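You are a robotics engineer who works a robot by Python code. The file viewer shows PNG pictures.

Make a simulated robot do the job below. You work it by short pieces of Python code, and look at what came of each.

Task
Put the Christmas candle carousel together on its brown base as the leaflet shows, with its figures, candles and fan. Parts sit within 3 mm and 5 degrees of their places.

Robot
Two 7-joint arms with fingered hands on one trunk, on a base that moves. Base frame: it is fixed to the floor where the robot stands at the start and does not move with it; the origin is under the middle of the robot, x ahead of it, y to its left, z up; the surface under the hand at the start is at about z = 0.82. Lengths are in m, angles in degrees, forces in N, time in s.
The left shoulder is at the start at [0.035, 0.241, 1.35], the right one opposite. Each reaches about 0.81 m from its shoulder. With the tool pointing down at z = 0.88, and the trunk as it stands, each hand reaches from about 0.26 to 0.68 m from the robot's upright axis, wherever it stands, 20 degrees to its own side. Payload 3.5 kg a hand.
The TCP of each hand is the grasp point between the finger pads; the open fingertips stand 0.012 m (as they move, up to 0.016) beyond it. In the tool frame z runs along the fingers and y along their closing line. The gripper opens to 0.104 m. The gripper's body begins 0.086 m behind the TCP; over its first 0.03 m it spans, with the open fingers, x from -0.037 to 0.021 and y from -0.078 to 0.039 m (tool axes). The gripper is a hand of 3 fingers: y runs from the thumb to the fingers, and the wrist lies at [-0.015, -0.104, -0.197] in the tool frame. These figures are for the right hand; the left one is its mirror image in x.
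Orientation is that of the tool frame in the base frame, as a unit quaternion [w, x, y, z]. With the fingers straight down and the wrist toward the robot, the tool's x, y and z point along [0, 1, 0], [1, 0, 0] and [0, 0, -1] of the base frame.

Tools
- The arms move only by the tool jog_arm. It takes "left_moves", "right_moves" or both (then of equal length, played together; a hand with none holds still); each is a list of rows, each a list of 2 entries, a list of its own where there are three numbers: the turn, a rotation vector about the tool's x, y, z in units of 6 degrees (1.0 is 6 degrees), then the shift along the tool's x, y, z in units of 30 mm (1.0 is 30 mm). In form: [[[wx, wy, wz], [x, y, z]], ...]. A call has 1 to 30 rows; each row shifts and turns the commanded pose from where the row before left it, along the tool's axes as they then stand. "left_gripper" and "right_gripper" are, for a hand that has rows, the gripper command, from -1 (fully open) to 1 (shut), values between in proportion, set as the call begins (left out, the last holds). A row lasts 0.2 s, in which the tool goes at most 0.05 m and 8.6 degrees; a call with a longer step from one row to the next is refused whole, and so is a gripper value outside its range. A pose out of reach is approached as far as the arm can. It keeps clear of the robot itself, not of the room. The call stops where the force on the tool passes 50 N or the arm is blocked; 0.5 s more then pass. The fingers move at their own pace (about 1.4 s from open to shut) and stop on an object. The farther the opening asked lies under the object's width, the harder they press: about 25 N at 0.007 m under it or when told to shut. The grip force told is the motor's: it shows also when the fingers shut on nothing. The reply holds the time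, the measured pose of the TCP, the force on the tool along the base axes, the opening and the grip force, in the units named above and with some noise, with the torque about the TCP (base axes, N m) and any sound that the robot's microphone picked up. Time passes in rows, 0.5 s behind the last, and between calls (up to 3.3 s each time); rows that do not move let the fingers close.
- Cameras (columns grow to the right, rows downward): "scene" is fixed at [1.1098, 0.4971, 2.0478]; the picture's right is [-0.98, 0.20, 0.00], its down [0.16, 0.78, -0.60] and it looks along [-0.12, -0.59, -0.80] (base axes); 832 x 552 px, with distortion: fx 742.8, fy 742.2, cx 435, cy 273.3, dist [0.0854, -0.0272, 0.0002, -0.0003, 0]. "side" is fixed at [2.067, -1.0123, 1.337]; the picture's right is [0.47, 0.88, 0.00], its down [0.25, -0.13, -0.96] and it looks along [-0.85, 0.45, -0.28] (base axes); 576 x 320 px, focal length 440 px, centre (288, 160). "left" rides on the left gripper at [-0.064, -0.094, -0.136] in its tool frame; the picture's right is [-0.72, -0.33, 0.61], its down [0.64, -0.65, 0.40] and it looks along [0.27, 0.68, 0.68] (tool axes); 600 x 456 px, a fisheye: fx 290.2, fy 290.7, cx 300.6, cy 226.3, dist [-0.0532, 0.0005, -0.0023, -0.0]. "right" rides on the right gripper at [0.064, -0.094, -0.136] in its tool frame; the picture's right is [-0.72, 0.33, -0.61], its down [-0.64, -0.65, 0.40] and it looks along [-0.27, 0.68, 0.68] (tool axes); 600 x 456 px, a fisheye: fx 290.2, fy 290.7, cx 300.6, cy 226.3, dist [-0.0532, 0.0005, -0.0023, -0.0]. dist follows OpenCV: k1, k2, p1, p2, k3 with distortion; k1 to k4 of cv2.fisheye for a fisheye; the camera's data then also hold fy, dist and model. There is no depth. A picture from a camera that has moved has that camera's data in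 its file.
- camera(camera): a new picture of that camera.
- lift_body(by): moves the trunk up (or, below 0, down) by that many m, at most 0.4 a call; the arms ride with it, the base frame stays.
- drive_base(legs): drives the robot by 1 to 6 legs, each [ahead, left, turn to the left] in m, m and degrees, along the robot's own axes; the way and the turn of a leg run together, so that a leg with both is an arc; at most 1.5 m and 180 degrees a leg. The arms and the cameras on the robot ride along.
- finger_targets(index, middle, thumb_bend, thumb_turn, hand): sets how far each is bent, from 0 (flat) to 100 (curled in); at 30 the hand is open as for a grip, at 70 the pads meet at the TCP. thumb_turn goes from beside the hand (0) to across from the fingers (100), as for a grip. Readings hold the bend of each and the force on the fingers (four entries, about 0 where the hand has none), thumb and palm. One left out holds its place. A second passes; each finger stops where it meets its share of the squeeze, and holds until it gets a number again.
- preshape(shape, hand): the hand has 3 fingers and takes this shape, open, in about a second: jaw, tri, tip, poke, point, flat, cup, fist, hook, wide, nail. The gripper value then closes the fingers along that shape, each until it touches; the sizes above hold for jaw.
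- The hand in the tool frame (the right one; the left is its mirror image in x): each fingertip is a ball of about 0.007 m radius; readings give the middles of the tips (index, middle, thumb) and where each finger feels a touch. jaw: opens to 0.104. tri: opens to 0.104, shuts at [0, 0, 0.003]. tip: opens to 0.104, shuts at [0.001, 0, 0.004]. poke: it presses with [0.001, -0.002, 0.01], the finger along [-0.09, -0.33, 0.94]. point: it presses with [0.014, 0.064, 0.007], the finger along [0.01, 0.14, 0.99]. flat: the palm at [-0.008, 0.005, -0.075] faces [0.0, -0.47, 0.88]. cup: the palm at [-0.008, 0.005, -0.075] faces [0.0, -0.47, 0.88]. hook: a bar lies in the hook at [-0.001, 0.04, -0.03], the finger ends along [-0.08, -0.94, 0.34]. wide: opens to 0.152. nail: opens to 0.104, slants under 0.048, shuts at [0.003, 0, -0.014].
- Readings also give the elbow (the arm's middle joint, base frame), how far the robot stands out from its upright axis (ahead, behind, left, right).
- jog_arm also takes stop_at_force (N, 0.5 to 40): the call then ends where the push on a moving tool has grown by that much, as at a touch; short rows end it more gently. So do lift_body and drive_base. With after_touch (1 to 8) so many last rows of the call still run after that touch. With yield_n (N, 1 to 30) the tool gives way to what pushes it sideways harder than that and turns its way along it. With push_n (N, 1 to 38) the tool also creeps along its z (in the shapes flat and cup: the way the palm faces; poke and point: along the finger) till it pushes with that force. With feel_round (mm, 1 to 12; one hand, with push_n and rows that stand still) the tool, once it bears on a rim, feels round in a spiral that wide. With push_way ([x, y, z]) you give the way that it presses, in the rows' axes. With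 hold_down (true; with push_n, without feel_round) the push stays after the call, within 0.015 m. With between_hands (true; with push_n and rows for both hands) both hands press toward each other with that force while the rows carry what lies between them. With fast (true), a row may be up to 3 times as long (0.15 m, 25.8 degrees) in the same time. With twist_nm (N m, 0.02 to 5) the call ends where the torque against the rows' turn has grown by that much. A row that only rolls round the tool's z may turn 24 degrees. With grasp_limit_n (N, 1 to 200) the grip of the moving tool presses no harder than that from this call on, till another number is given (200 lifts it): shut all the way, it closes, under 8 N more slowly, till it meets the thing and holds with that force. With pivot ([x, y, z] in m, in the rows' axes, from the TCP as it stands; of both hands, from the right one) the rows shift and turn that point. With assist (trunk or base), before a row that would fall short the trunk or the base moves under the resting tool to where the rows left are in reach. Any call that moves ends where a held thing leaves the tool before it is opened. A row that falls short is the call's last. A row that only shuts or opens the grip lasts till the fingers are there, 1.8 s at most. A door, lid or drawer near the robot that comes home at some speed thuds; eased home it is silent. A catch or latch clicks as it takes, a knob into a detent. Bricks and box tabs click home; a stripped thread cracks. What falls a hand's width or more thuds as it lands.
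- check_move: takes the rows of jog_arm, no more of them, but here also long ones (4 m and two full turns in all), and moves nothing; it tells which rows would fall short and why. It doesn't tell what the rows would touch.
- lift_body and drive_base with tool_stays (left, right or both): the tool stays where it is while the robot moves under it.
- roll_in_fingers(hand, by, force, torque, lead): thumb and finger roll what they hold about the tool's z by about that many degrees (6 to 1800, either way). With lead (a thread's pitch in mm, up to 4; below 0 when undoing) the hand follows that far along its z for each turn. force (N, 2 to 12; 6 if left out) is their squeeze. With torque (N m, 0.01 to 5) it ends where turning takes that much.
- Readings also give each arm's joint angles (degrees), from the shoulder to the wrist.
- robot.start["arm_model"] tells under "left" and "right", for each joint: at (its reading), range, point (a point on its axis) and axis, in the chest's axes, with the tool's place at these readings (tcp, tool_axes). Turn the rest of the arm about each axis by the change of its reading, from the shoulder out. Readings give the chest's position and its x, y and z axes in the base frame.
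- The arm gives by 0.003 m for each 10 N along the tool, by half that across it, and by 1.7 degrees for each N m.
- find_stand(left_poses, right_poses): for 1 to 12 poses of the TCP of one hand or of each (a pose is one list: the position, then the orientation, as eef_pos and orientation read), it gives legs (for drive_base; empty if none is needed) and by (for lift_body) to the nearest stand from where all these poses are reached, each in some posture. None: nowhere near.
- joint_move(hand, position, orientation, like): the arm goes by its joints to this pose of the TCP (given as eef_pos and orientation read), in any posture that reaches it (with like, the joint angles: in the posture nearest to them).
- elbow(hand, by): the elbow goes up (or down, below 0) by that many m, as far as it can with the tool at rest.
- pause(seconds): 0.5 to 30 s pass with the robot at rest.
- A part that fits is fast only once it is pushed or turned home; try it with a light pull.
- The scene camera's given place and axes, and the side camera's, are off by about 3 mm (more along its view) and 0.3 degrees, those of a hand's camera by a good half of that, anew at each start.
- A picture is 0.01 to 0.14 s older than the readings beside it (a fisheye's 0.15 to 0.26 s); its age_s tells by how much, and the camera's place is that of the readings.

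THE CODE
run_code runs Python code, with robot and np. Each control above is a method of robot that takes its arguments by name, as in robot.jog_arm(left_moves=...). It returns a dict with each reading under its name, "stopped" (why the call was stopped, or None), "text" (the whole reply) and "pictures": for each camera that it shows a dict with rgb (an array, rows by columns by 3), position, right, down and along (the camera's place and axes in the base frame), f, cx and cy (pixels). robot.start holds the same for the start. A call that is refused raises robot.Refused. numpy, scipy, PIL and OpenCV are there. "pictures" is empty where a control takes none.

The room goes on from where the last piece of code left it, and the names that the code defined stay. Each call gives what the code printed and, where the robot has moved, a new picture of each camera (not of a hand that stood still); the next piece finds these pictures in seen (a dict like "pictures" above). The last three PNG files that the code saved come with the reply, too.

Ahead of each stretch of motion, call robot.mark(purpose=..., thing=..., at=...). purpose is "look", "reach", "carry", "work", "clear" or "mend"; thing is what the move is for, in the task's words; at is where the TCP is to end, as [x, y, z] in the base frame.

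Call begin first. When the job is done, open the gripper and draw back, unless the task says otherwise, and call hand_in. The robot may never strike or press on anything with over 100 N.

Request:
begin()

```text
The code runs in /workdir/runs/start0.
clock: 0.0
left_eef_pos: [0.3179, 0.1375, 1.0144]
left_orientation: [0.0, 0.707, 0.707, 0.0]
left_ft_force: [-0.1, -1.0, 0.3]
left_moment: [-0.02, 0.03, 0.03]
left_gripper_width: 0.1037
left_finger_force: 0.0
left_shape: jaw
left_bend: [30.0, 30.0, 30.0, 97.0]
left_finger forces: [0.0, 0.0, 0.0, 0.0, 0.1, 0.0]
left_fingertips: [[-0.0057, 0.0585, 0.0024], [0.0113, 0.0591, 0.0049], [-0.0002, -0.0589, 0.0022]]
left_joint angles: [-7.3, 4.3, -25.7, 142.3, -15.7, -97.3, 19.1]
left_elbow: [0.0093, 0.2519, 1.0456]
right_eef_pos: [0.3869, -0.1304, 1.091]
right_orientation: [0.001, 0.708, 0.706, 0.0]
right_ft_force: [-0.1, 0.0, -0.3]
right_moment: [-0.01, 0.01, 0.0]
right_gripper_width: 0.1036
right_finger_force: 0.0
right_shape: jaw
right_bend: [30.0, 30.0, 30.0, 97.0]
right_finger forces: [0.0, 0.0, 0.0, 0.0, 0.0, 0.0]
right_fingertips: [[0.0059, 0.0578, 0.0029], [-0.0101, 0.0596, 0.0033], [-0.001, -0.0591, 0.0023]]
right_joint angles: [18.6, 4.0, -24.7, 135.8, -5.6, -115.2, 22.1]
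right_elbow: [0.1432, -0.2509, 1.0672]
trunk travel left (down, up): [-0.445, 0.309]
robot x, y, heading: [0.0003, 0.002, 0.2]
stands out: [0.464, 0.24, 0.318, 0.316]
chest position: [0.0146, -0.0002, 1.3499]
chest axes: [[0.9992, 0.0, -0.0409], [0.0, 1.0, 0.0], [0.0409, 0.0, 0.9992]]
at 0 s; pictures: scene, right, left, side
```

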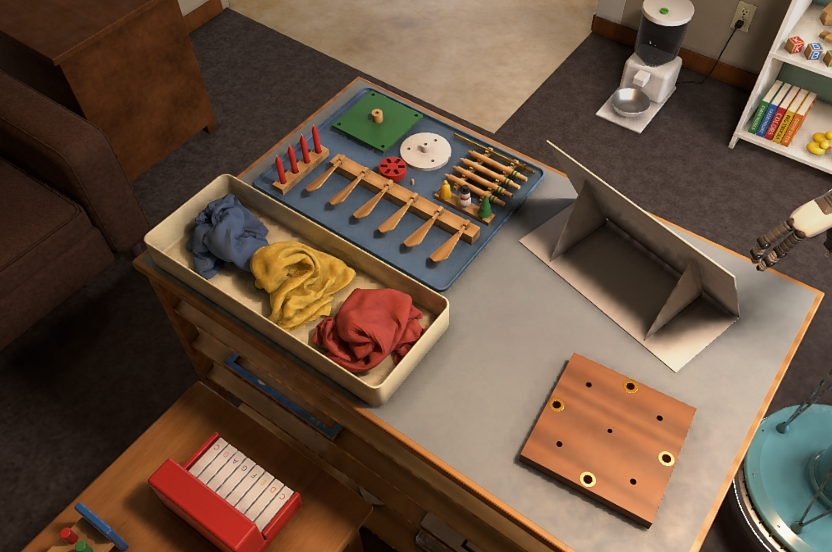

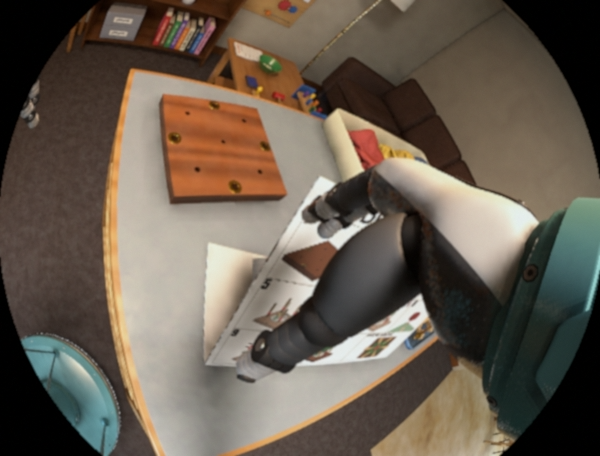

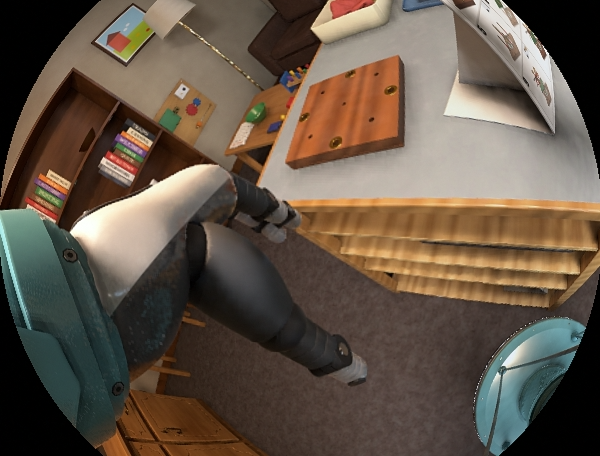

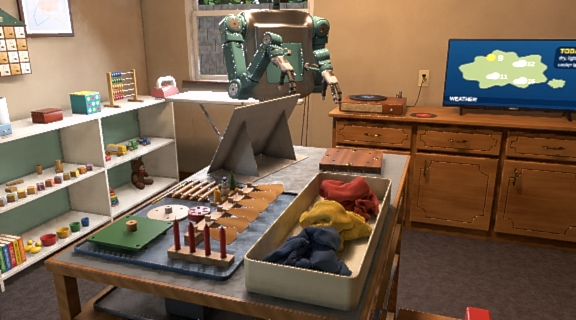

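```python
import numpy as np, cv2, os, json
from PIL import Image
print(os.getcwd(), os.listdir('.'))
S=robot.start
for k,v in S.items():
    if k not in ('pictures','text'): print(k, v)
for k,p in S['pictures'].items():
    print(k,{a:b for a,b in p.items() if a!='rgb'}, p['rgb'].shape)
def crop(p,box,s,name):
    rgb=p['rgb'] if isinstance(p,dict) else p
    im=Image.fromarray(rgb).crop(box); im=im.resize((int(im.width*s),int(im.height*s)),Image.LANCZOS); im.save(name); return im
P=S['pictures']
crop(P['scene'],(240,65,560,300),4,'a.png')
crop(P['right'],(190,160,450,400),4,'b.png')
crop(P['side'],(50,80,420,320),3.5,'c.png')
```

```text
/workdir/runs/start0 ['now.json', '.link', '.new', '.mark', '.shown', 'printed.txt', 'pics']
stopped None
clock 0.0
left_eef_pos [0.3179, 0.1375, 1.0144]
left_orientation [0.0, 0.707, 0.707, 0.0]
left_ft_force [-0.1, -1.0, 0.3]
left_moment [-0.02, 0.03, 0.03]
left_gripper_width 0.1037
left_finger_force 0.0
left_shape jaw
left_bend [30.0, 30.0, 30.0, 97.0]
left_finger forces [0.0, 0.0, 0.0, 0.0, 0.1, 0.0]
left_fingertips [[-0.0057, 0.0585, 0.0024], [0.0113, 0.0591, 0.0049], [-0.0002, -0.0589, 0.0022]]
left_joint angles [-7.3, 4.3, -25.7, 142.3, -15.7, -97.3, 19.1]
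left_elbow [0.0093, 0.2519, 1.0456]
right_eef_pos [0.3869, -0.1304, 1.091]
right_orientation [0.001, 0.708, 0.706, 0.0]
right_ft_force [-0.1, 0.0, -0.3]
right_moment [-0.01, 0.01, 0.0]
right_gripper_width 0.1036
right_finger_force 0.0
right_shape jaw
right_bend [30.0, 30.0, 30.0, 97.0]
right_finger forces [0.0, 0.0, 0.0, 0.0, 0.0, 0.0]
right_fingertips [[0.0059, 0.0578, 0.0029], [-0.0101, 0.0596, 0.0033], [-0.001, -0.0591, 0.0023]]
right_joint angles [18.6, 4.0, -24.7, 135.8, -5.6, -115.2, 22.1]
right_elbow [0.1432, -0.2509, 1.0672]
trunk travel left (down, up) [-0.445, 0.309]
robot x, y, heading [0.0003, 0.002, 0.2]
stands out [0.464, 0.24, 0.318, 0.316]
chest position [0.0146, -0.0002, 1.3499]
chest axes [[0.9992, 0.0, -0.0409], [0.0, 1.0, 0.0], [0.0409, 0.0, 0.9992]]
arm_model {'left': {'at': [-7.27, 4.34, -25.7, 142.28, -15.69, -97.33, 19.09], 'range': [[-66.0, 170.0], [-23.0, 147.0], [-147.0, 147.0], [2.0, 144.0], [-164.0, 164.0], [-115.0, 115.0], [-172.0, 172.0]], 'point': [[0.02, 0.1735, 0.0], [0.02, 0.2405, 0.0], [0.0086, 0.2474, -0.0895], [0.0075, 0.2509, -0.3025], [0.0829, 0.2136, -0.2615], [0.2048, 0.1521, -0.1304], [0.2397, 0.1521, -0.1729]], 'axis': [[0.0, -1.0, 0.0], [0.992, 0.0, -0.1265], [0.1261, -0.0758, 0.9891], [-0.4387, -0.8985, -0.0129], [-0.644, 0.3244, -0.6928], [-0.2529, -0.945, -0.2074], [-0.6339, -0.0001, 0.7734]], 'slides': [False, False, False, False, False, False, False], 'tcp': [0.3173, 0.1371, -0.3232], 'tool_axes': [[-0.0001, 1.0, 0.0], [0.9992, 0.0001, 0.0408], [0.0408, 0.0001, -0.9992]]}, 'right': {'at': [18.6, 3.98, -24.75, 135.77, -5.63, -115.17, 22.12], 'range': [[-66.0, 170.0], [-23.0, 147.0], [-147.0, 147.0], [2.0, 144.0], [-164.0, 164.0], [-115.0, 115.0], [-172.0, 172.0]], 'point': [[0.02, -0.1735, 0.0], [0.02, -0.2405, 0.0], [0.0488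, -0.2468, -0.0855], [0.141, -0.2495, -0.2776], [0.199, -0.2119, -0.2145], [0.2707, -0.1473, -0.0517], [0.3056, -0.1473, -0.0942]], 'axis': [[0.0, -1.0, 0.0], [-0.9478, 0.0, -0.319], [0.3182, -0.0694, -0.9455], [0.3767, -0.906, 0.1933], [0.3788, 0.341, 0.8603], [0.2919, -0.9262, 0.2386], [0.6338, 0.0005, -0.7735]], 'slides': [False, False, False, False, False, False, False], 'tcp': [0.3831, -0.1321, -0.2445], 'tool_axes': [[-0.0008, 1.0, 0.0], [0.9992, 0.0008, 0.0407], [0.0407, 0.0, -0.9992]]}}
scene {'position': array([1.1098, 0.4971, 2.0478]), 'right': array([-0.9801,  0.1984,  0.    ]), 'down': array([ 0.158 ,  0.7806, -0.6048]), 'along': array([-0.12  , -0.5927, -0.7964]), 'f': 742.8, 'cx': 435.0, 'cy': 273.3, 'fy': 742.2, 'dist': array([ 0.0854, -0.0272,  0.0002, -0.0003,  0.    ]), 'model': 'radial', 'age_s': 0.047} (552, 832, 3)
right {'position': array([ 0.2926, -0.0682,  1.2269]), 'right': array([ 0.3275, -0.7186,  0.6135]), 'down': array([-0.6512, -0.6421, -0.4044]), 'along': array([ 0.6845, -0.2671, -0.6782]), 'f': 290.2, 'cx': 300.6, 'cy': 226.3, 'fy': 290.7, 'dist': array([-0.0532,  0.0005, -0.0023, -0.    ]), 'model': 'fisheye', 'age_s': 0.223} (456, 600, 3)
left {'position': array([0.2237, 0.0728, 1.1495]), 'right': array([-0.3257, -0.7199, -0.6128]), 'down': array([-0.6536,  0.6398, -0.4043]), 'along': array([ 0.6831,  0.2688, -0.679 ]), 'f': 290.2, 'cx': 300.6, 'cy': 226.3, 'fy': 290.7, 'dist': array([-0.0532,  0.0005, -0.0023, -0.    ]), 'model': 'fisheye', 'age_s': 0.232} (456, 600, 3)
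side {'position': array([ 2.067 , -1.0123,  1.337 ]), 'right': array([0.4662, 0.8847, 0.    ]), 'down': array([ 0.2502, -0.1318, -0.9592]), 'along': array([-0.8486,  0.4471, -0.2828]), 'f': 439.6, 'cx': 288.0, 'cy': 160.0, 'age_s': 0.05} (320, 576, 3)
at 0 s; pictures: a.png, b.png, c.png
```

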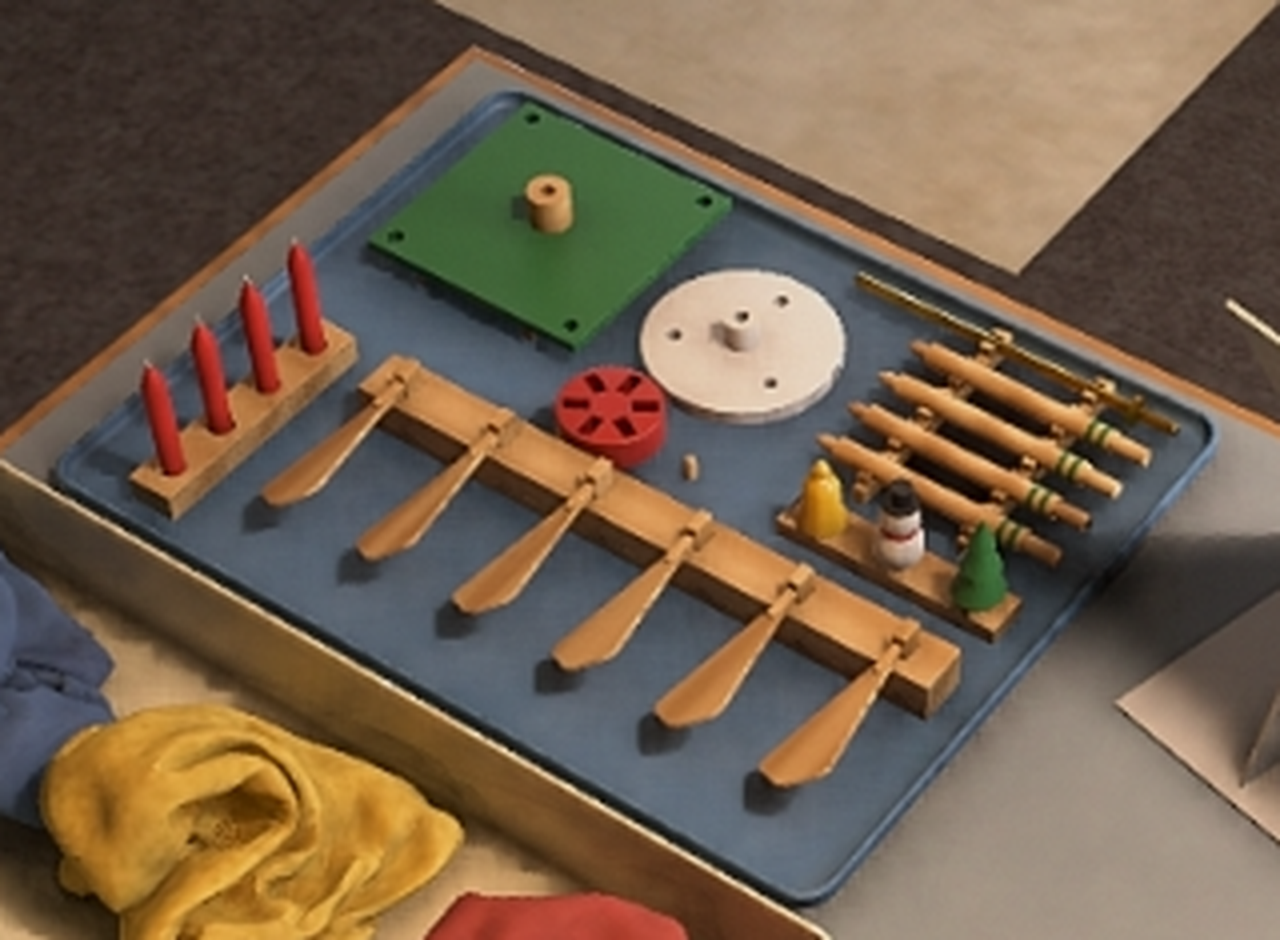

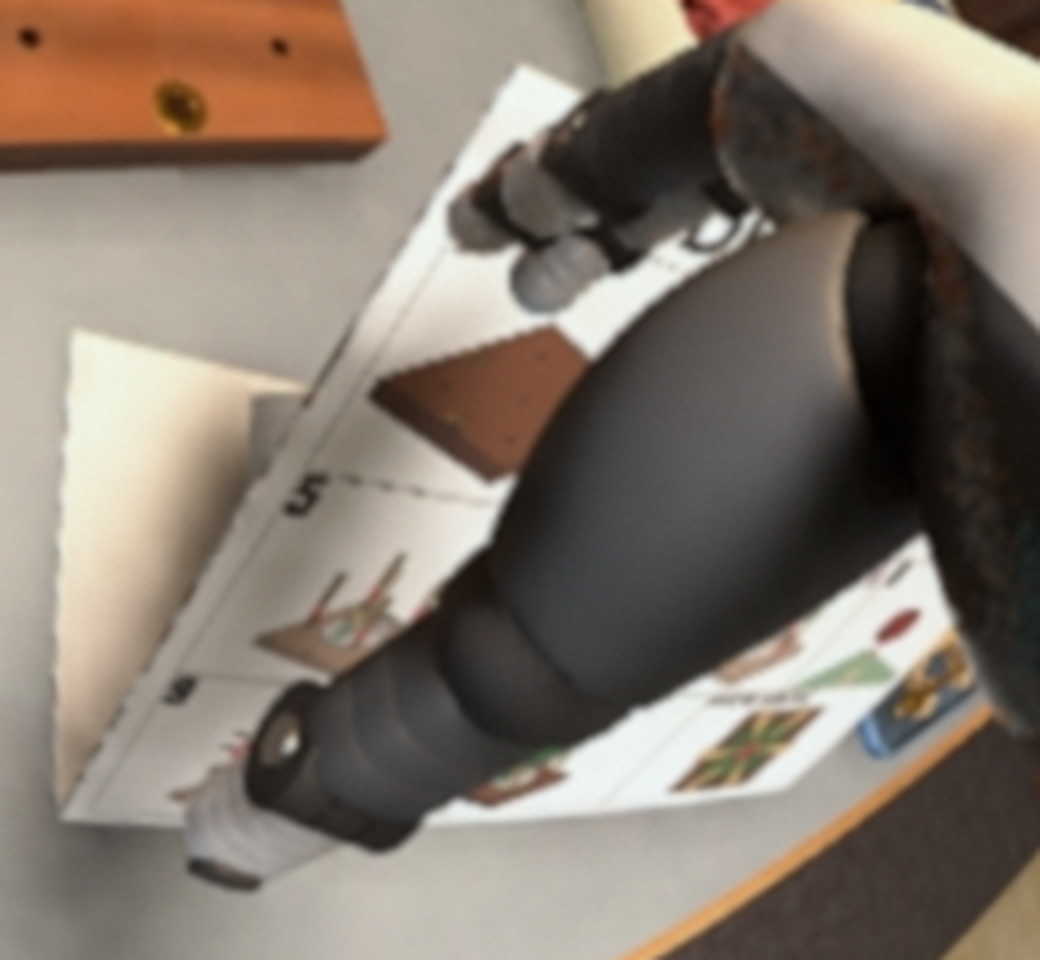

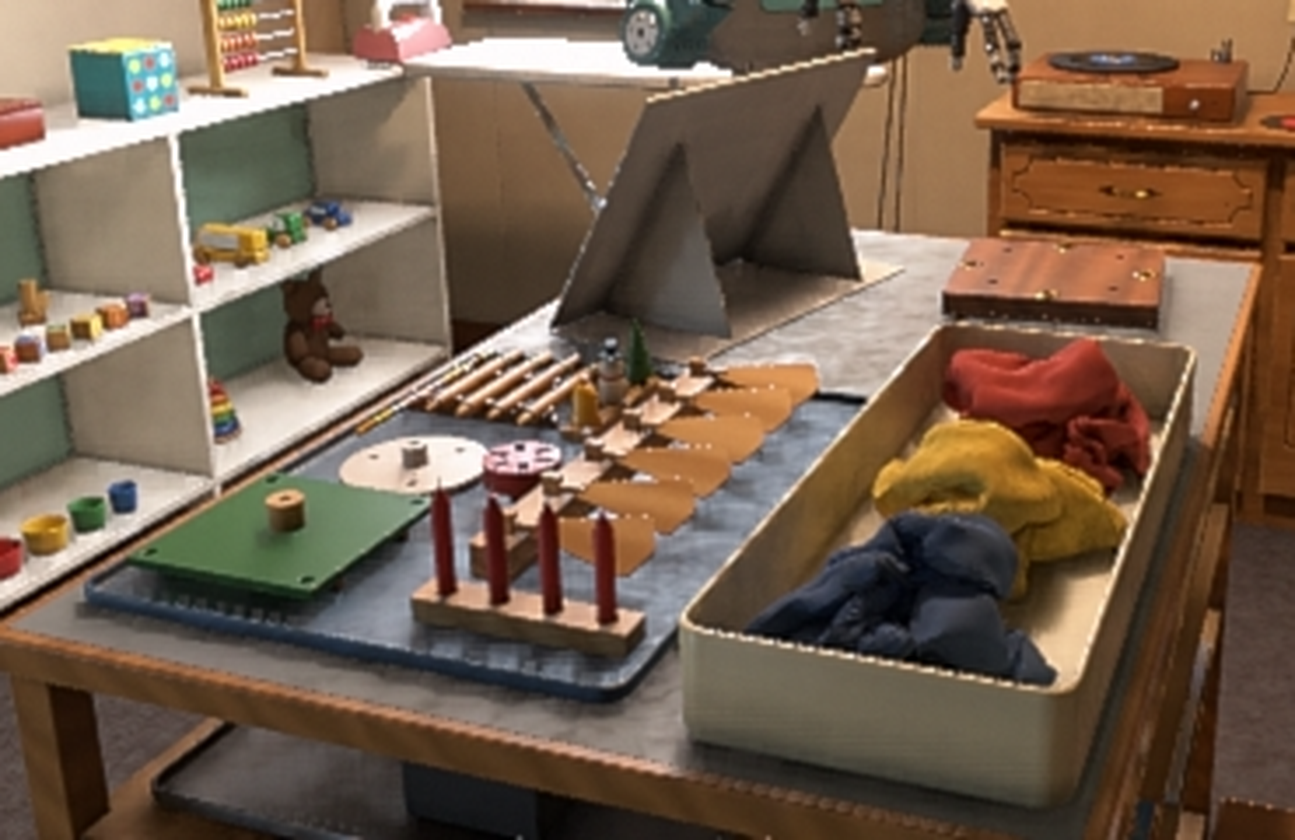

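```python
lib = r'''
import numpy as np, cv2
from PIL import Image, ImageDraw
from scipy.spatial.transform import Rotation as Rot
np.set_printoptions(precision=4, suppress=True, linewidth=150)
def camR(p):
    R=np.array([p['right'],p['down'],p['along']],float)
    u,s,vt=np.linalg.svd(R); return u@vt
def Kof(p): return np.array([[p['f'],0,p['cx']],[0,p.get('fy',p['f']),p['cy']],[0,0,1.]])
def rays(p,uv):
    uv=np.array(uv,float).reshape(-1,2)
    K=Kof(p); m=p.get('model')
    x=(uv[:,0]-K[0,2])/K[0,0]; y=(uv[:,1]-K[1,2])/K[1,1]
    if m=='fisheye':
        k=p['dist']; td=np.hypot(x,y); t=td.copy()
        for i in range(20):
            f=t*(1+k[0]*t**2+k[1]*t**4+k[2]*t**6+k[3]*t**8)-td
            df=1+3*k[0]*t**2+5*k[1]*t**4+7*k[2]*t**6+9*k[3]*t**8
            t=t-f/df
        s=np.sin(t)/np.maximum(td,1e-9)
        d=np.c_[x*s,y*s,np.cos(t)]
    elif m=='radial':
        n=cv2.undistortPoints(uv.reshape(-1,1,2),K,np.array(p['dist'],float)).reshape(-1,2)
        d=np.c_[n,np.ones(len(n))]
    else: d=np.c_[x,y,np.ones(len(x))]
    d=d@camR(p); return d/np.linalg.norm(d,axis=1)[:,None]
def proj(p,X):
    X=np.array(X,float); one=X.ndim==1; X=X.reshape(-1,3)
    c=(X-np.array(p['position']))@camR(p).T; K=Kof(p); m=p.get('model')
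    if m=='fisheye':
        k=p['dist']; r=np.hypot(c[:,0],c[:,1]); t=np.arctan2(r,c[:,2])
        td=t*(1+k[0]*t**2+k[1]*t**4+k[2]*t**6+k[3]*t**8)
        td=np.where(t>1.6,10,td)
        x=c[:,0]/np.maximum(r,1e-12)*td; y=c[:,1]/np.maximum(r,1e-12)*td
    else:
        x=c[:,0]/c[:,2]; y=c[:,1]/c[:,2]
        if m=='radial':
            k=p['dist']; r2=x*x+y*y; g=1+k[0]*r2+k[1]*r2**2+k[4]*r2**3
            x,y=x*g+2*k[2]*x*y+k[3]*(r2+2*x*x), y*g+k[2]*(r2+2*y*y)+2*k[3]*x*y
    o=np.c_[x*K[0,0]+K[0,2],y*K[1,1]+K[1,2]]
    return o[0] if one else o
def onz(p,uv,z):
    one=np.array(uv).ndim==1
    d=rays(p,uv); o=np.array(p['position']); t=(z-o[2])/d[:,2]; X=o+d*t[:,None]
    return X[0] if one else X
def tri(*obs):
    A=np.zeros((3,3)); b=np.zeros(3)
    for p,uv in obs:
        d=rays(p,uv)[0]; M=np.eye(3)-np.outer(d,d); A+=M; b+=M@np.array(p['position'])
    X=np.linalg.solve(A,b)
    return X,[np.round(proj(p,X)-np.array(uv),1) for p,uv in obs]
def crop(p,box,s,name=None,grid=0,pts=None,gain=1.0):
    rgb=p['rgb'] if isinstance(p,dict) else p
    if gain!=1: rgb=(255*(rgb/255.)**(1/gain)).astype(np.uint8)
    im=Image.fromarray(rgb).crop(box); im=im.resize((int(im.width*s),int(im.height*s)),Image.BICUBIC)
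    d=ImageDraw.Draw(im)
    if grid:
        for u in range((box[0]//grid+1)*grid,box[2],grid):
            x=(u+.5-box[0])*s; d.line([x,0,x,8],fill=(0,255,255)); d.text((x+2,8),str(u),fill=(0,255,255))
            for v in range((box[1]//grid+1)*grid,box[3],grid):
                y=(v+.5-box[1])*s; d.ellipse([x-1,y-1,x+1,y+1],fill=(0,255,255))
        for v in range((box[1]//grid+1)*grid,box[3],grid):
            y=(v+.5-box[1])*s; d.line([0,y,8,y],fill=(0,255,255)); d.text((10,y-5),str(v),fill=(0,255,255))
    if pts is not None:
        for u,v in np.array(pts).reshape(-1,2):
            x=(u+.5-box[0])*s; y=(v+.5-box[1])*s; d.ellipse([x-1.5,y-1.5,x+1.5,y+1.5],fill=(255,0,255))
    if name: im.save(name)
    return im
def plane_view(p,o,ex,ey,W,H,res):
    # picture of the plane o + a*ex + b*ey ; a rightwards 0..W, b downwards 0..H
    a=(np.arange(int(W/res))+.5)*res; b=(np.arange(int(H/res))+.5)*res
    A,B=np.meshgrid(a,b); X=np.array(o)+A[...,None]*np.array(ex)+B[...,None]*np.array(ey)
    uv=proj(p,X.reshape(-1,3)).reshape(A.shape+(2,)).astype(np.float32)
    return cv2.remap(p['rgb'],uv[...,0],uv[...,1],cv2.INTER_CUBIC)
def q2R(q): return Rot.from_quat([q[1],q[2],q[3],q[0]]).as_matrix()
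def R2q(R):
    x,y,z,w=Rot.from_matrix(R).as_quat(); return [float(w),float(x),float(y),float(z)]
def Rz(a): return Rot.from_euler('z',a,degrees=True).as_matrix()
def Rx(a): return Rot.from_euler('x',a,degrees=True).as_matrix()
def Ry(a): return Rot.from_euler('y',a,degrees=True).as_matrix()
def unit(v): v=np.array(v,float); return v/np.linalg.norm(v)
'''
open('lib.py','w').write(lib); exec(lib)
sc=P['scene']; sd=P['side']
print('table corners',onz(sc,[(359,76),(824,292),(134,262)],0.82))
print('tray', onz(sc,[(366,87),(545,170),(443,291),(252,183)],0.83))
print('base',onz(sc,[(574,353),(696,407),(650,522),(520,455)],0.845))
print('leaflet foot',onz(sc,[(519,241),(676,371),(740,318)],0.82))
print('bin',onz(sc,[(225,174),(450,298),(381,393),(144,240)],0.89))
print('knob', tri((sc,(377,112.5)),(sd,(50+285/3.5,80+497/3.5))))
print('leaflet top', tri((sc,(547,141)),(sd,(50+648/3.5,80+100/3.5))), tri((sc,(735,277)),(sd,(50+876/3.5,80+50/3.5))))
print('table corner', tri((sc,(359,76)),(sd,(44,260))))
print(os.listdir('pics')); print(open('now.json').read()[:300])
v=plane_view(sc,[1.6,0.4,0.83],[0,-1,0],[-1,0,0],1.5,1.5,0.0015)
im=Image.fromarray(v); d=ImageDraw.Draw(im)
for x in np.arange(0.2,1.6,0.1):
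    for y in np.arange(-1.0,0.4,0.1):
        u=(0.4-y)/0.0015; w=(1.6-x)/0.0015; d.ellipse([u-1.5,w-1.5,u+1.5,w+1.5],fill=(0,255,255))
    d.text((2,(1.6-x)/0.0015),'%.1f'%x,fill=(0,255,255))
for y in np.arange(-1.0,0.4,0.1): d.text(((0.4-y)/0.0015,2),'%.1f'%y,fill=(0,255,255))
im.save('a.png')
crop(P['left'],(420,0,600,150),6,'b.png')
```

```text
table corners [[ 0.99   -1.0823  0.82  ]
 [ 0.1727 -0.2167  0.82  ]
 [ 1.5302 -0.5693  0.82  ]]
tray [[ 0.9797 -1.0233  0.83  ]
 [ 0.62   -0.651   0.83  ]
 [ 0.9194 -0.362   0.83  ]
 [ 1.2796 -0.7416  0.83  ]]
base [[ 0.7106 -0.1626  0.845 ]
 [ 0.5348 -0.0151  0.845 ]
 [ 0.6903  0.1607  0.845 ]
 [ 0.8637  0.0124  0.845 ]]
leaflet foot [[ 0.731  -0.4663  0.82  ]
 [ 0.5285 -0.1022  0.82  ]
 [ 0.3607 -0.1903  0.82  ]]
bin [[ 1.3262 -0.7187  0.89  ]
 [ 0.919  -0.3009  0.89  ]
 [ 1.0793 -0.1268  0.89  ]
 [ 1.4892 -0.5622  0.89  ]]
knob (array([ 0.9705, -0.8837,  0.8667]), [array([ 0.2, -1. ]), array([0.7, 0.7])])
leaflet top (array([ 0.6953, -0.4873,  1.0843]), [array([ 0.4, -1.4]), array([0.6, 0.6])]) (array([ 0.4909, -0.1219,  1.0828]), [array([ 0.8, -2. ]), array([0.6, 0.6])])
table corner (array([ 0.9889, -1.0866,  0.8202]), [array([ 0.2, -1.1]), array([0.9, 0.9])])
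['001_scene.png', '001_right.png', '000_scene.png', '000_left.json', '001_right.json', '000_left.png', '000_scene.json', '001_side.png', '001_side.json', '000_right.png', '001_left.png', '001_left.json', '000_side.json', '001_scene.json', '000_right.json', '000_side.png']
{"scene": "pics/001_scene", "right": "pics/001_right", "left": "pics/001_left", "side": "pics/001_side"}
at 0 s; pictures: a.png, b.png
```

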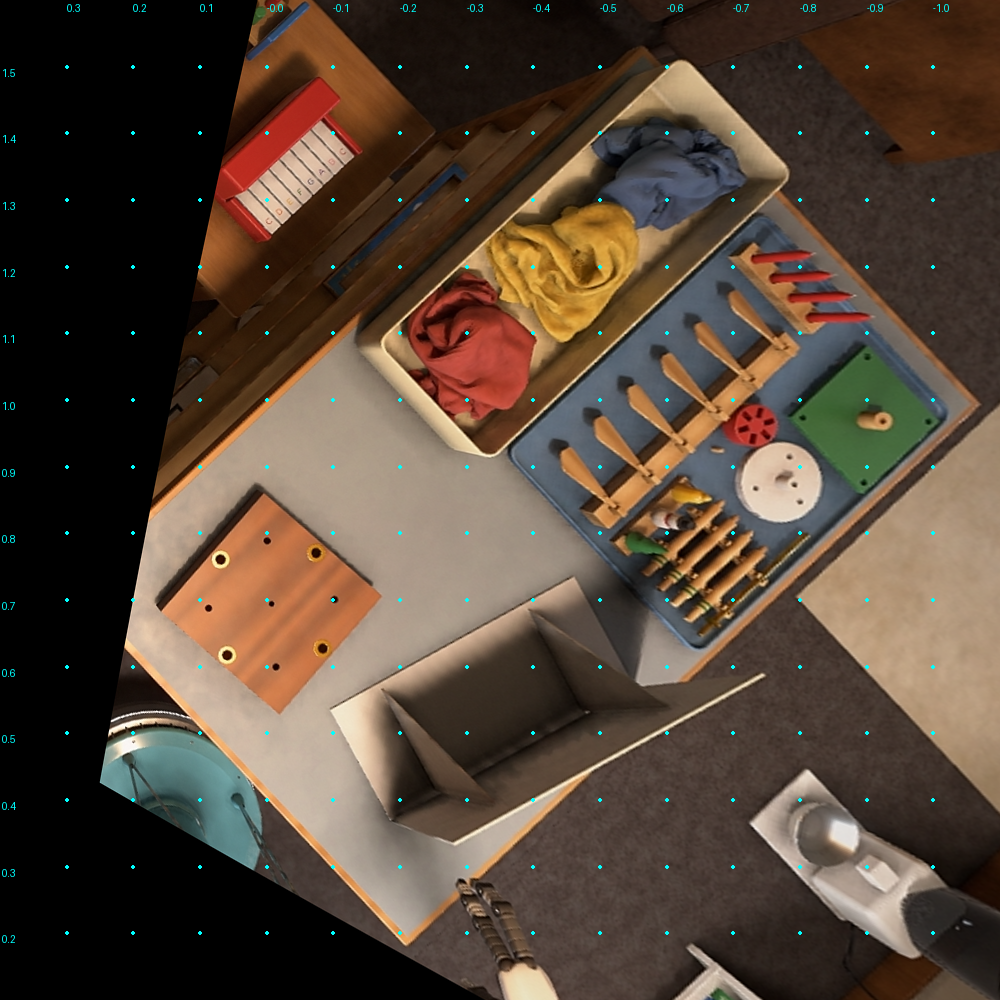

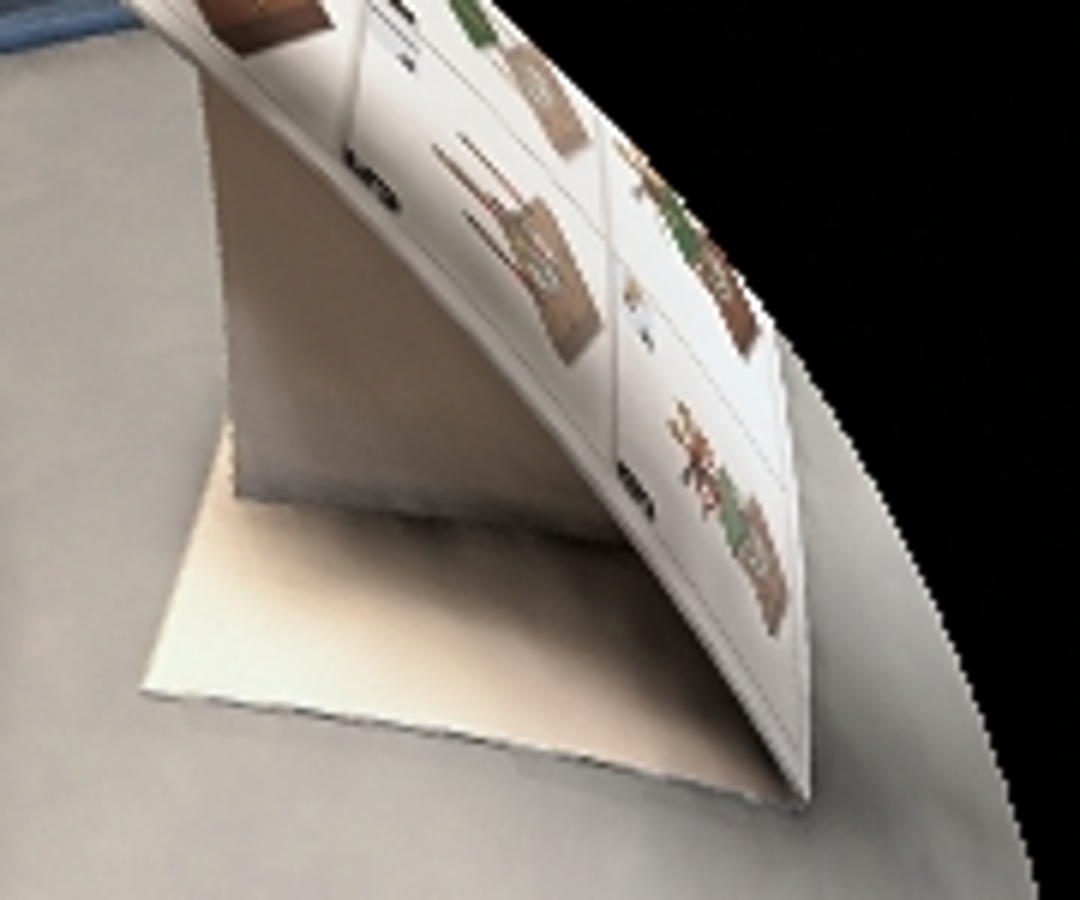

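```python
C0=np.array([0.1727,-0.2167,0]); TA=-46.7
RT=Rz(TA); EU=RT[:,0]; EV=RT[:,1]; EZ=np.array([0,0,1.])
def T(u,v,z=0): return C0+u*EU+v*EV+z*EZ
def toT(X): return (np.array(X)-C0)@RT
def topview(p,u0,u1,v0,v1,z,res,name=None,step=0.1,gain=1.0):
    img=plane_view(p,T(u0,v1,z),EU,-EV,u1-u0,v1-v0,res)
    if gain!=1: img=(255*(img/255.)**(1/gain)).astype(np.uint8)
    im=Image.fromarray(img); d=ImageDraw.Draw(im)
    if step:
        us=np.arange(np.ceil(u0/step),np.floor(u1/step)+1)*step; vs=np.arange(np.ceil(v0/step),np.floor(v1/step)+1)*step
        for u in us:
            d.text(((u-u0)/res,2),'%.2f'%u,fill=(0,255,255))
            for v in vs:
                a=(u-u0)/res;b=(v1-v)/res; d.ellipse([a-1,b-1,a+1,b+1],fill=(0,255,255))
        for v in vs: d.text((2,(v1-v)/res),'%.2f'%v,fill=(0,255,255))
    if name: im.save(name)
    return im
topview(sc,-1.0,2.6,-1.6,1.4,0.0,0.003,'a.png',0.2,1.5)
ims=[topview(P[k],-1.6,1.6,-1.0,2.2,0.0,0.004,None,0.2,1.4) for k in ('left','right')]
Image.fromarray(np.hstack([np.array(i) for i in ims])).save('b.png')
LA=np.array([0.4909,-0.1219,1.0828]); LB=np.array([0.6953,-0.4873,1.0843]); LC=np.array([0.3607,-0.1903,0.822])
lx=unit(LB-LA); ly=unit((LC-LA)-((LC-LA)@lx)*lx); ln=np.cross(ly,lx); print(lx,ly,ln,np.linalg.norm(LB-LA),np.linalg.norm(LC-LA))
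Image.fromarray(np.vstack([plane_view(P[k],LA-0.02*lx-0.02*ly,lx,ly,0.46,0.34,0.0006) for k in ('left','right')])).save('c.png')
print(toT([0,0,0]))
```

```text
[ 0.4882 -0.8727  0.0036] [-0.4271 -0.2425 -0.8711] [-0.7611 -0.4237  0.4911] 0.418686959433895 0.2994114894255062
[-0.2761  0.0229  0.    ]
at 0 s; pictures: a.png, b.png, c.png
```

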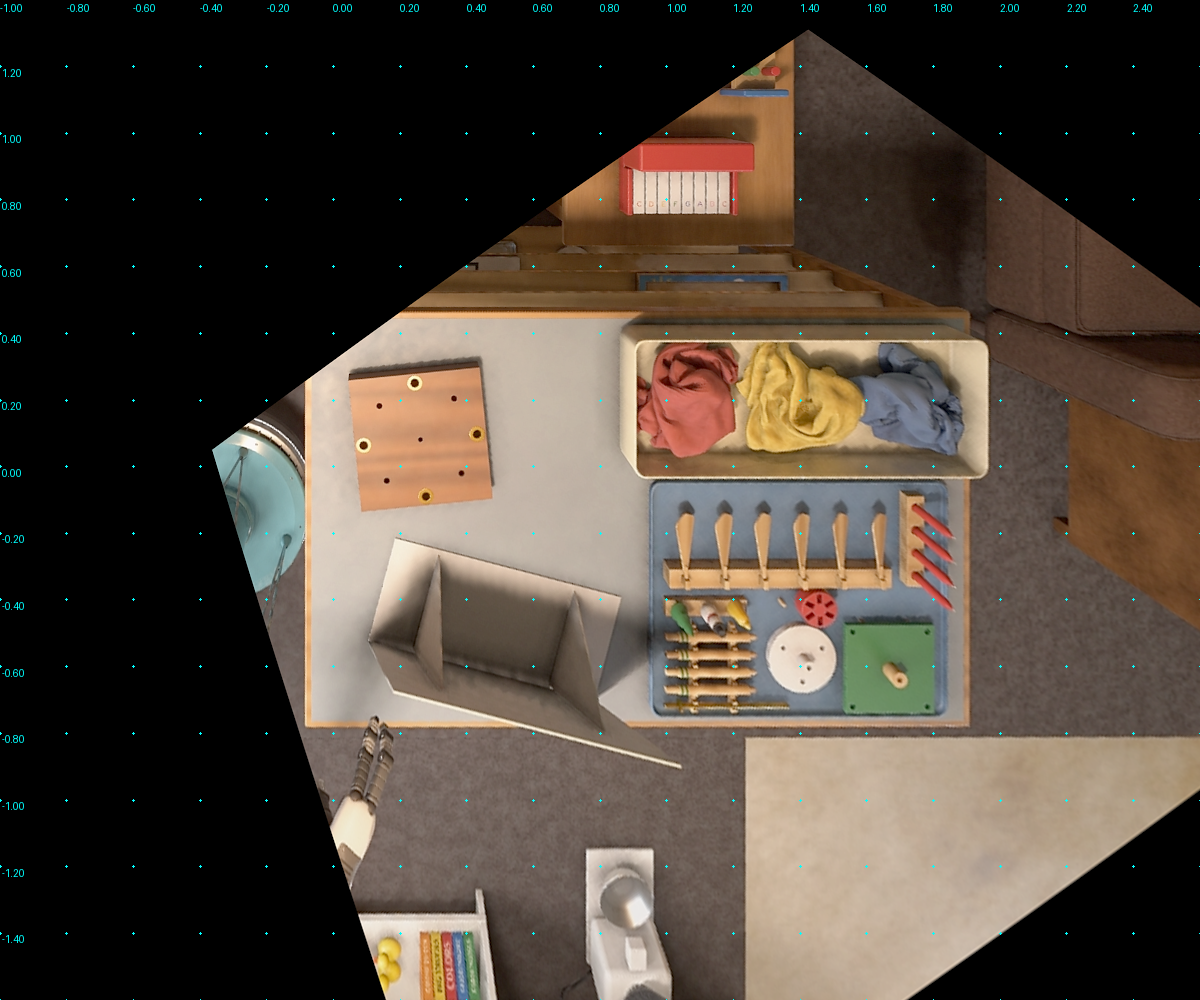

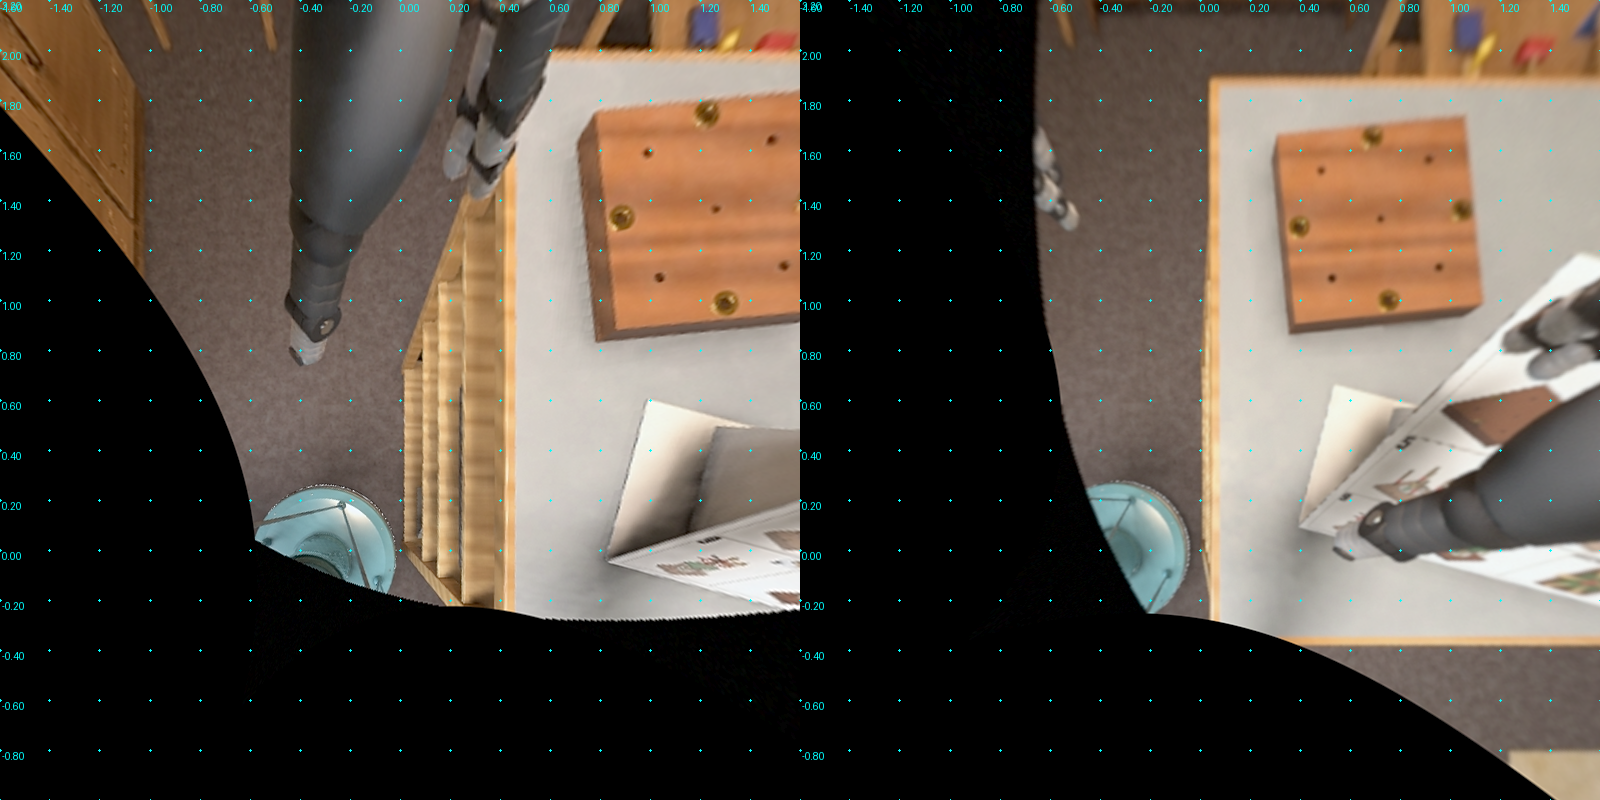

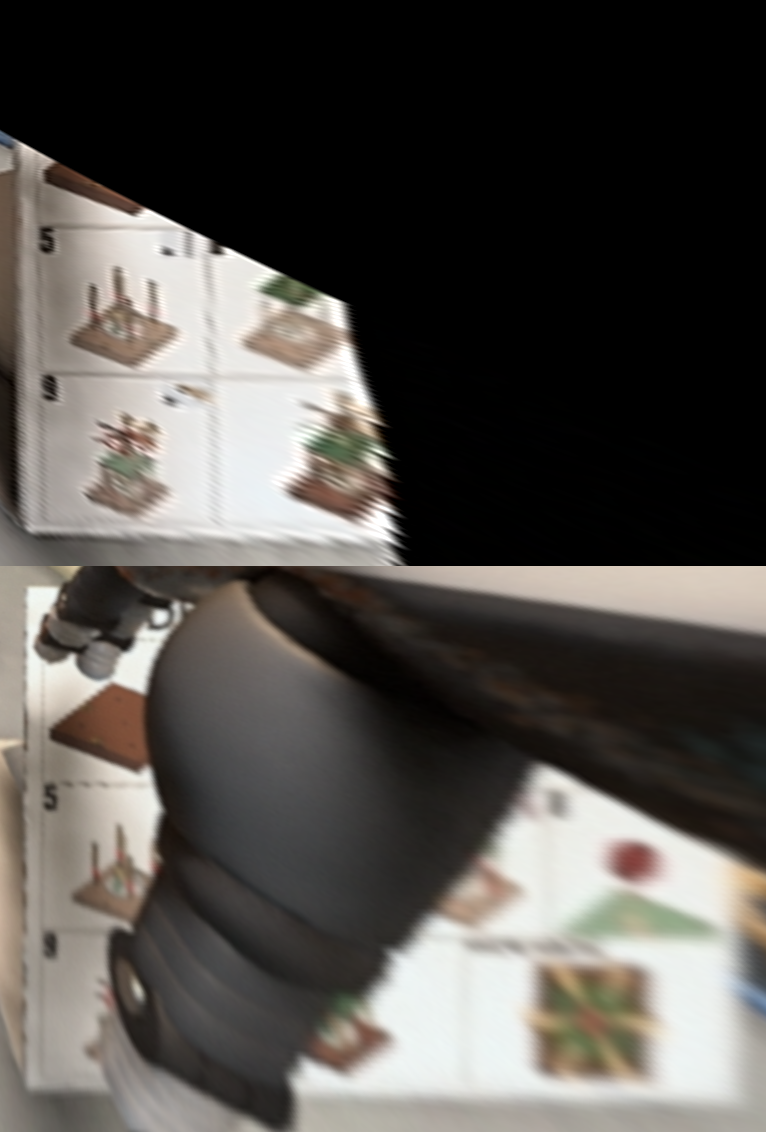

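```python
import time
t0=time.time()
r=robot.camera(camera='scene'); print(r.keys(), r['text'][:300], time.time()-t0)
def shot(cam,n=1):
    ps=[robot.camera(camera=cam)['pictures'][cam] for i in range(n)]
    p=dict(ps[-1])
    if n>1:
        p['rgb']=np.mean([q['rgb'] for q in ps],0).round().astype(np.uint8)
        for k in ('position','right','down','along'): p[k]=np.mean([q[k] for q in ps],0)
        p['spread']=np.std([q['position'] for q in ps],0); p['aspread']=np.std([q['along'] for q in ps],0)
    return p
sc0=shot('scene',6); sd0=shot('side',6); l0=shot('left',4); r0=shot('right',4)
print(l0['spread'],l0['aspread'],time.time()-t0)
topview(sc0,0.6,1.18,0.0,0.47,0.85,0.00045,'a.png',0.05)
crop(sc0,(420,120,550,230),9,'b.png',10)
crop(sd0,(70,165,300,290),6,'c.png',10)
print([m for m in dir(robot) if not m.startswith('_')])
```

```text
dict_keys(['stopped', 'text', 'taken', 'pictures']) taken 1.0313727855682373
[0. 0. 0.] [0. 0. 0.] 11.294004201889038
['Refused', 'start']
at 0 s; pictures: a.png, b.png, c.png
```

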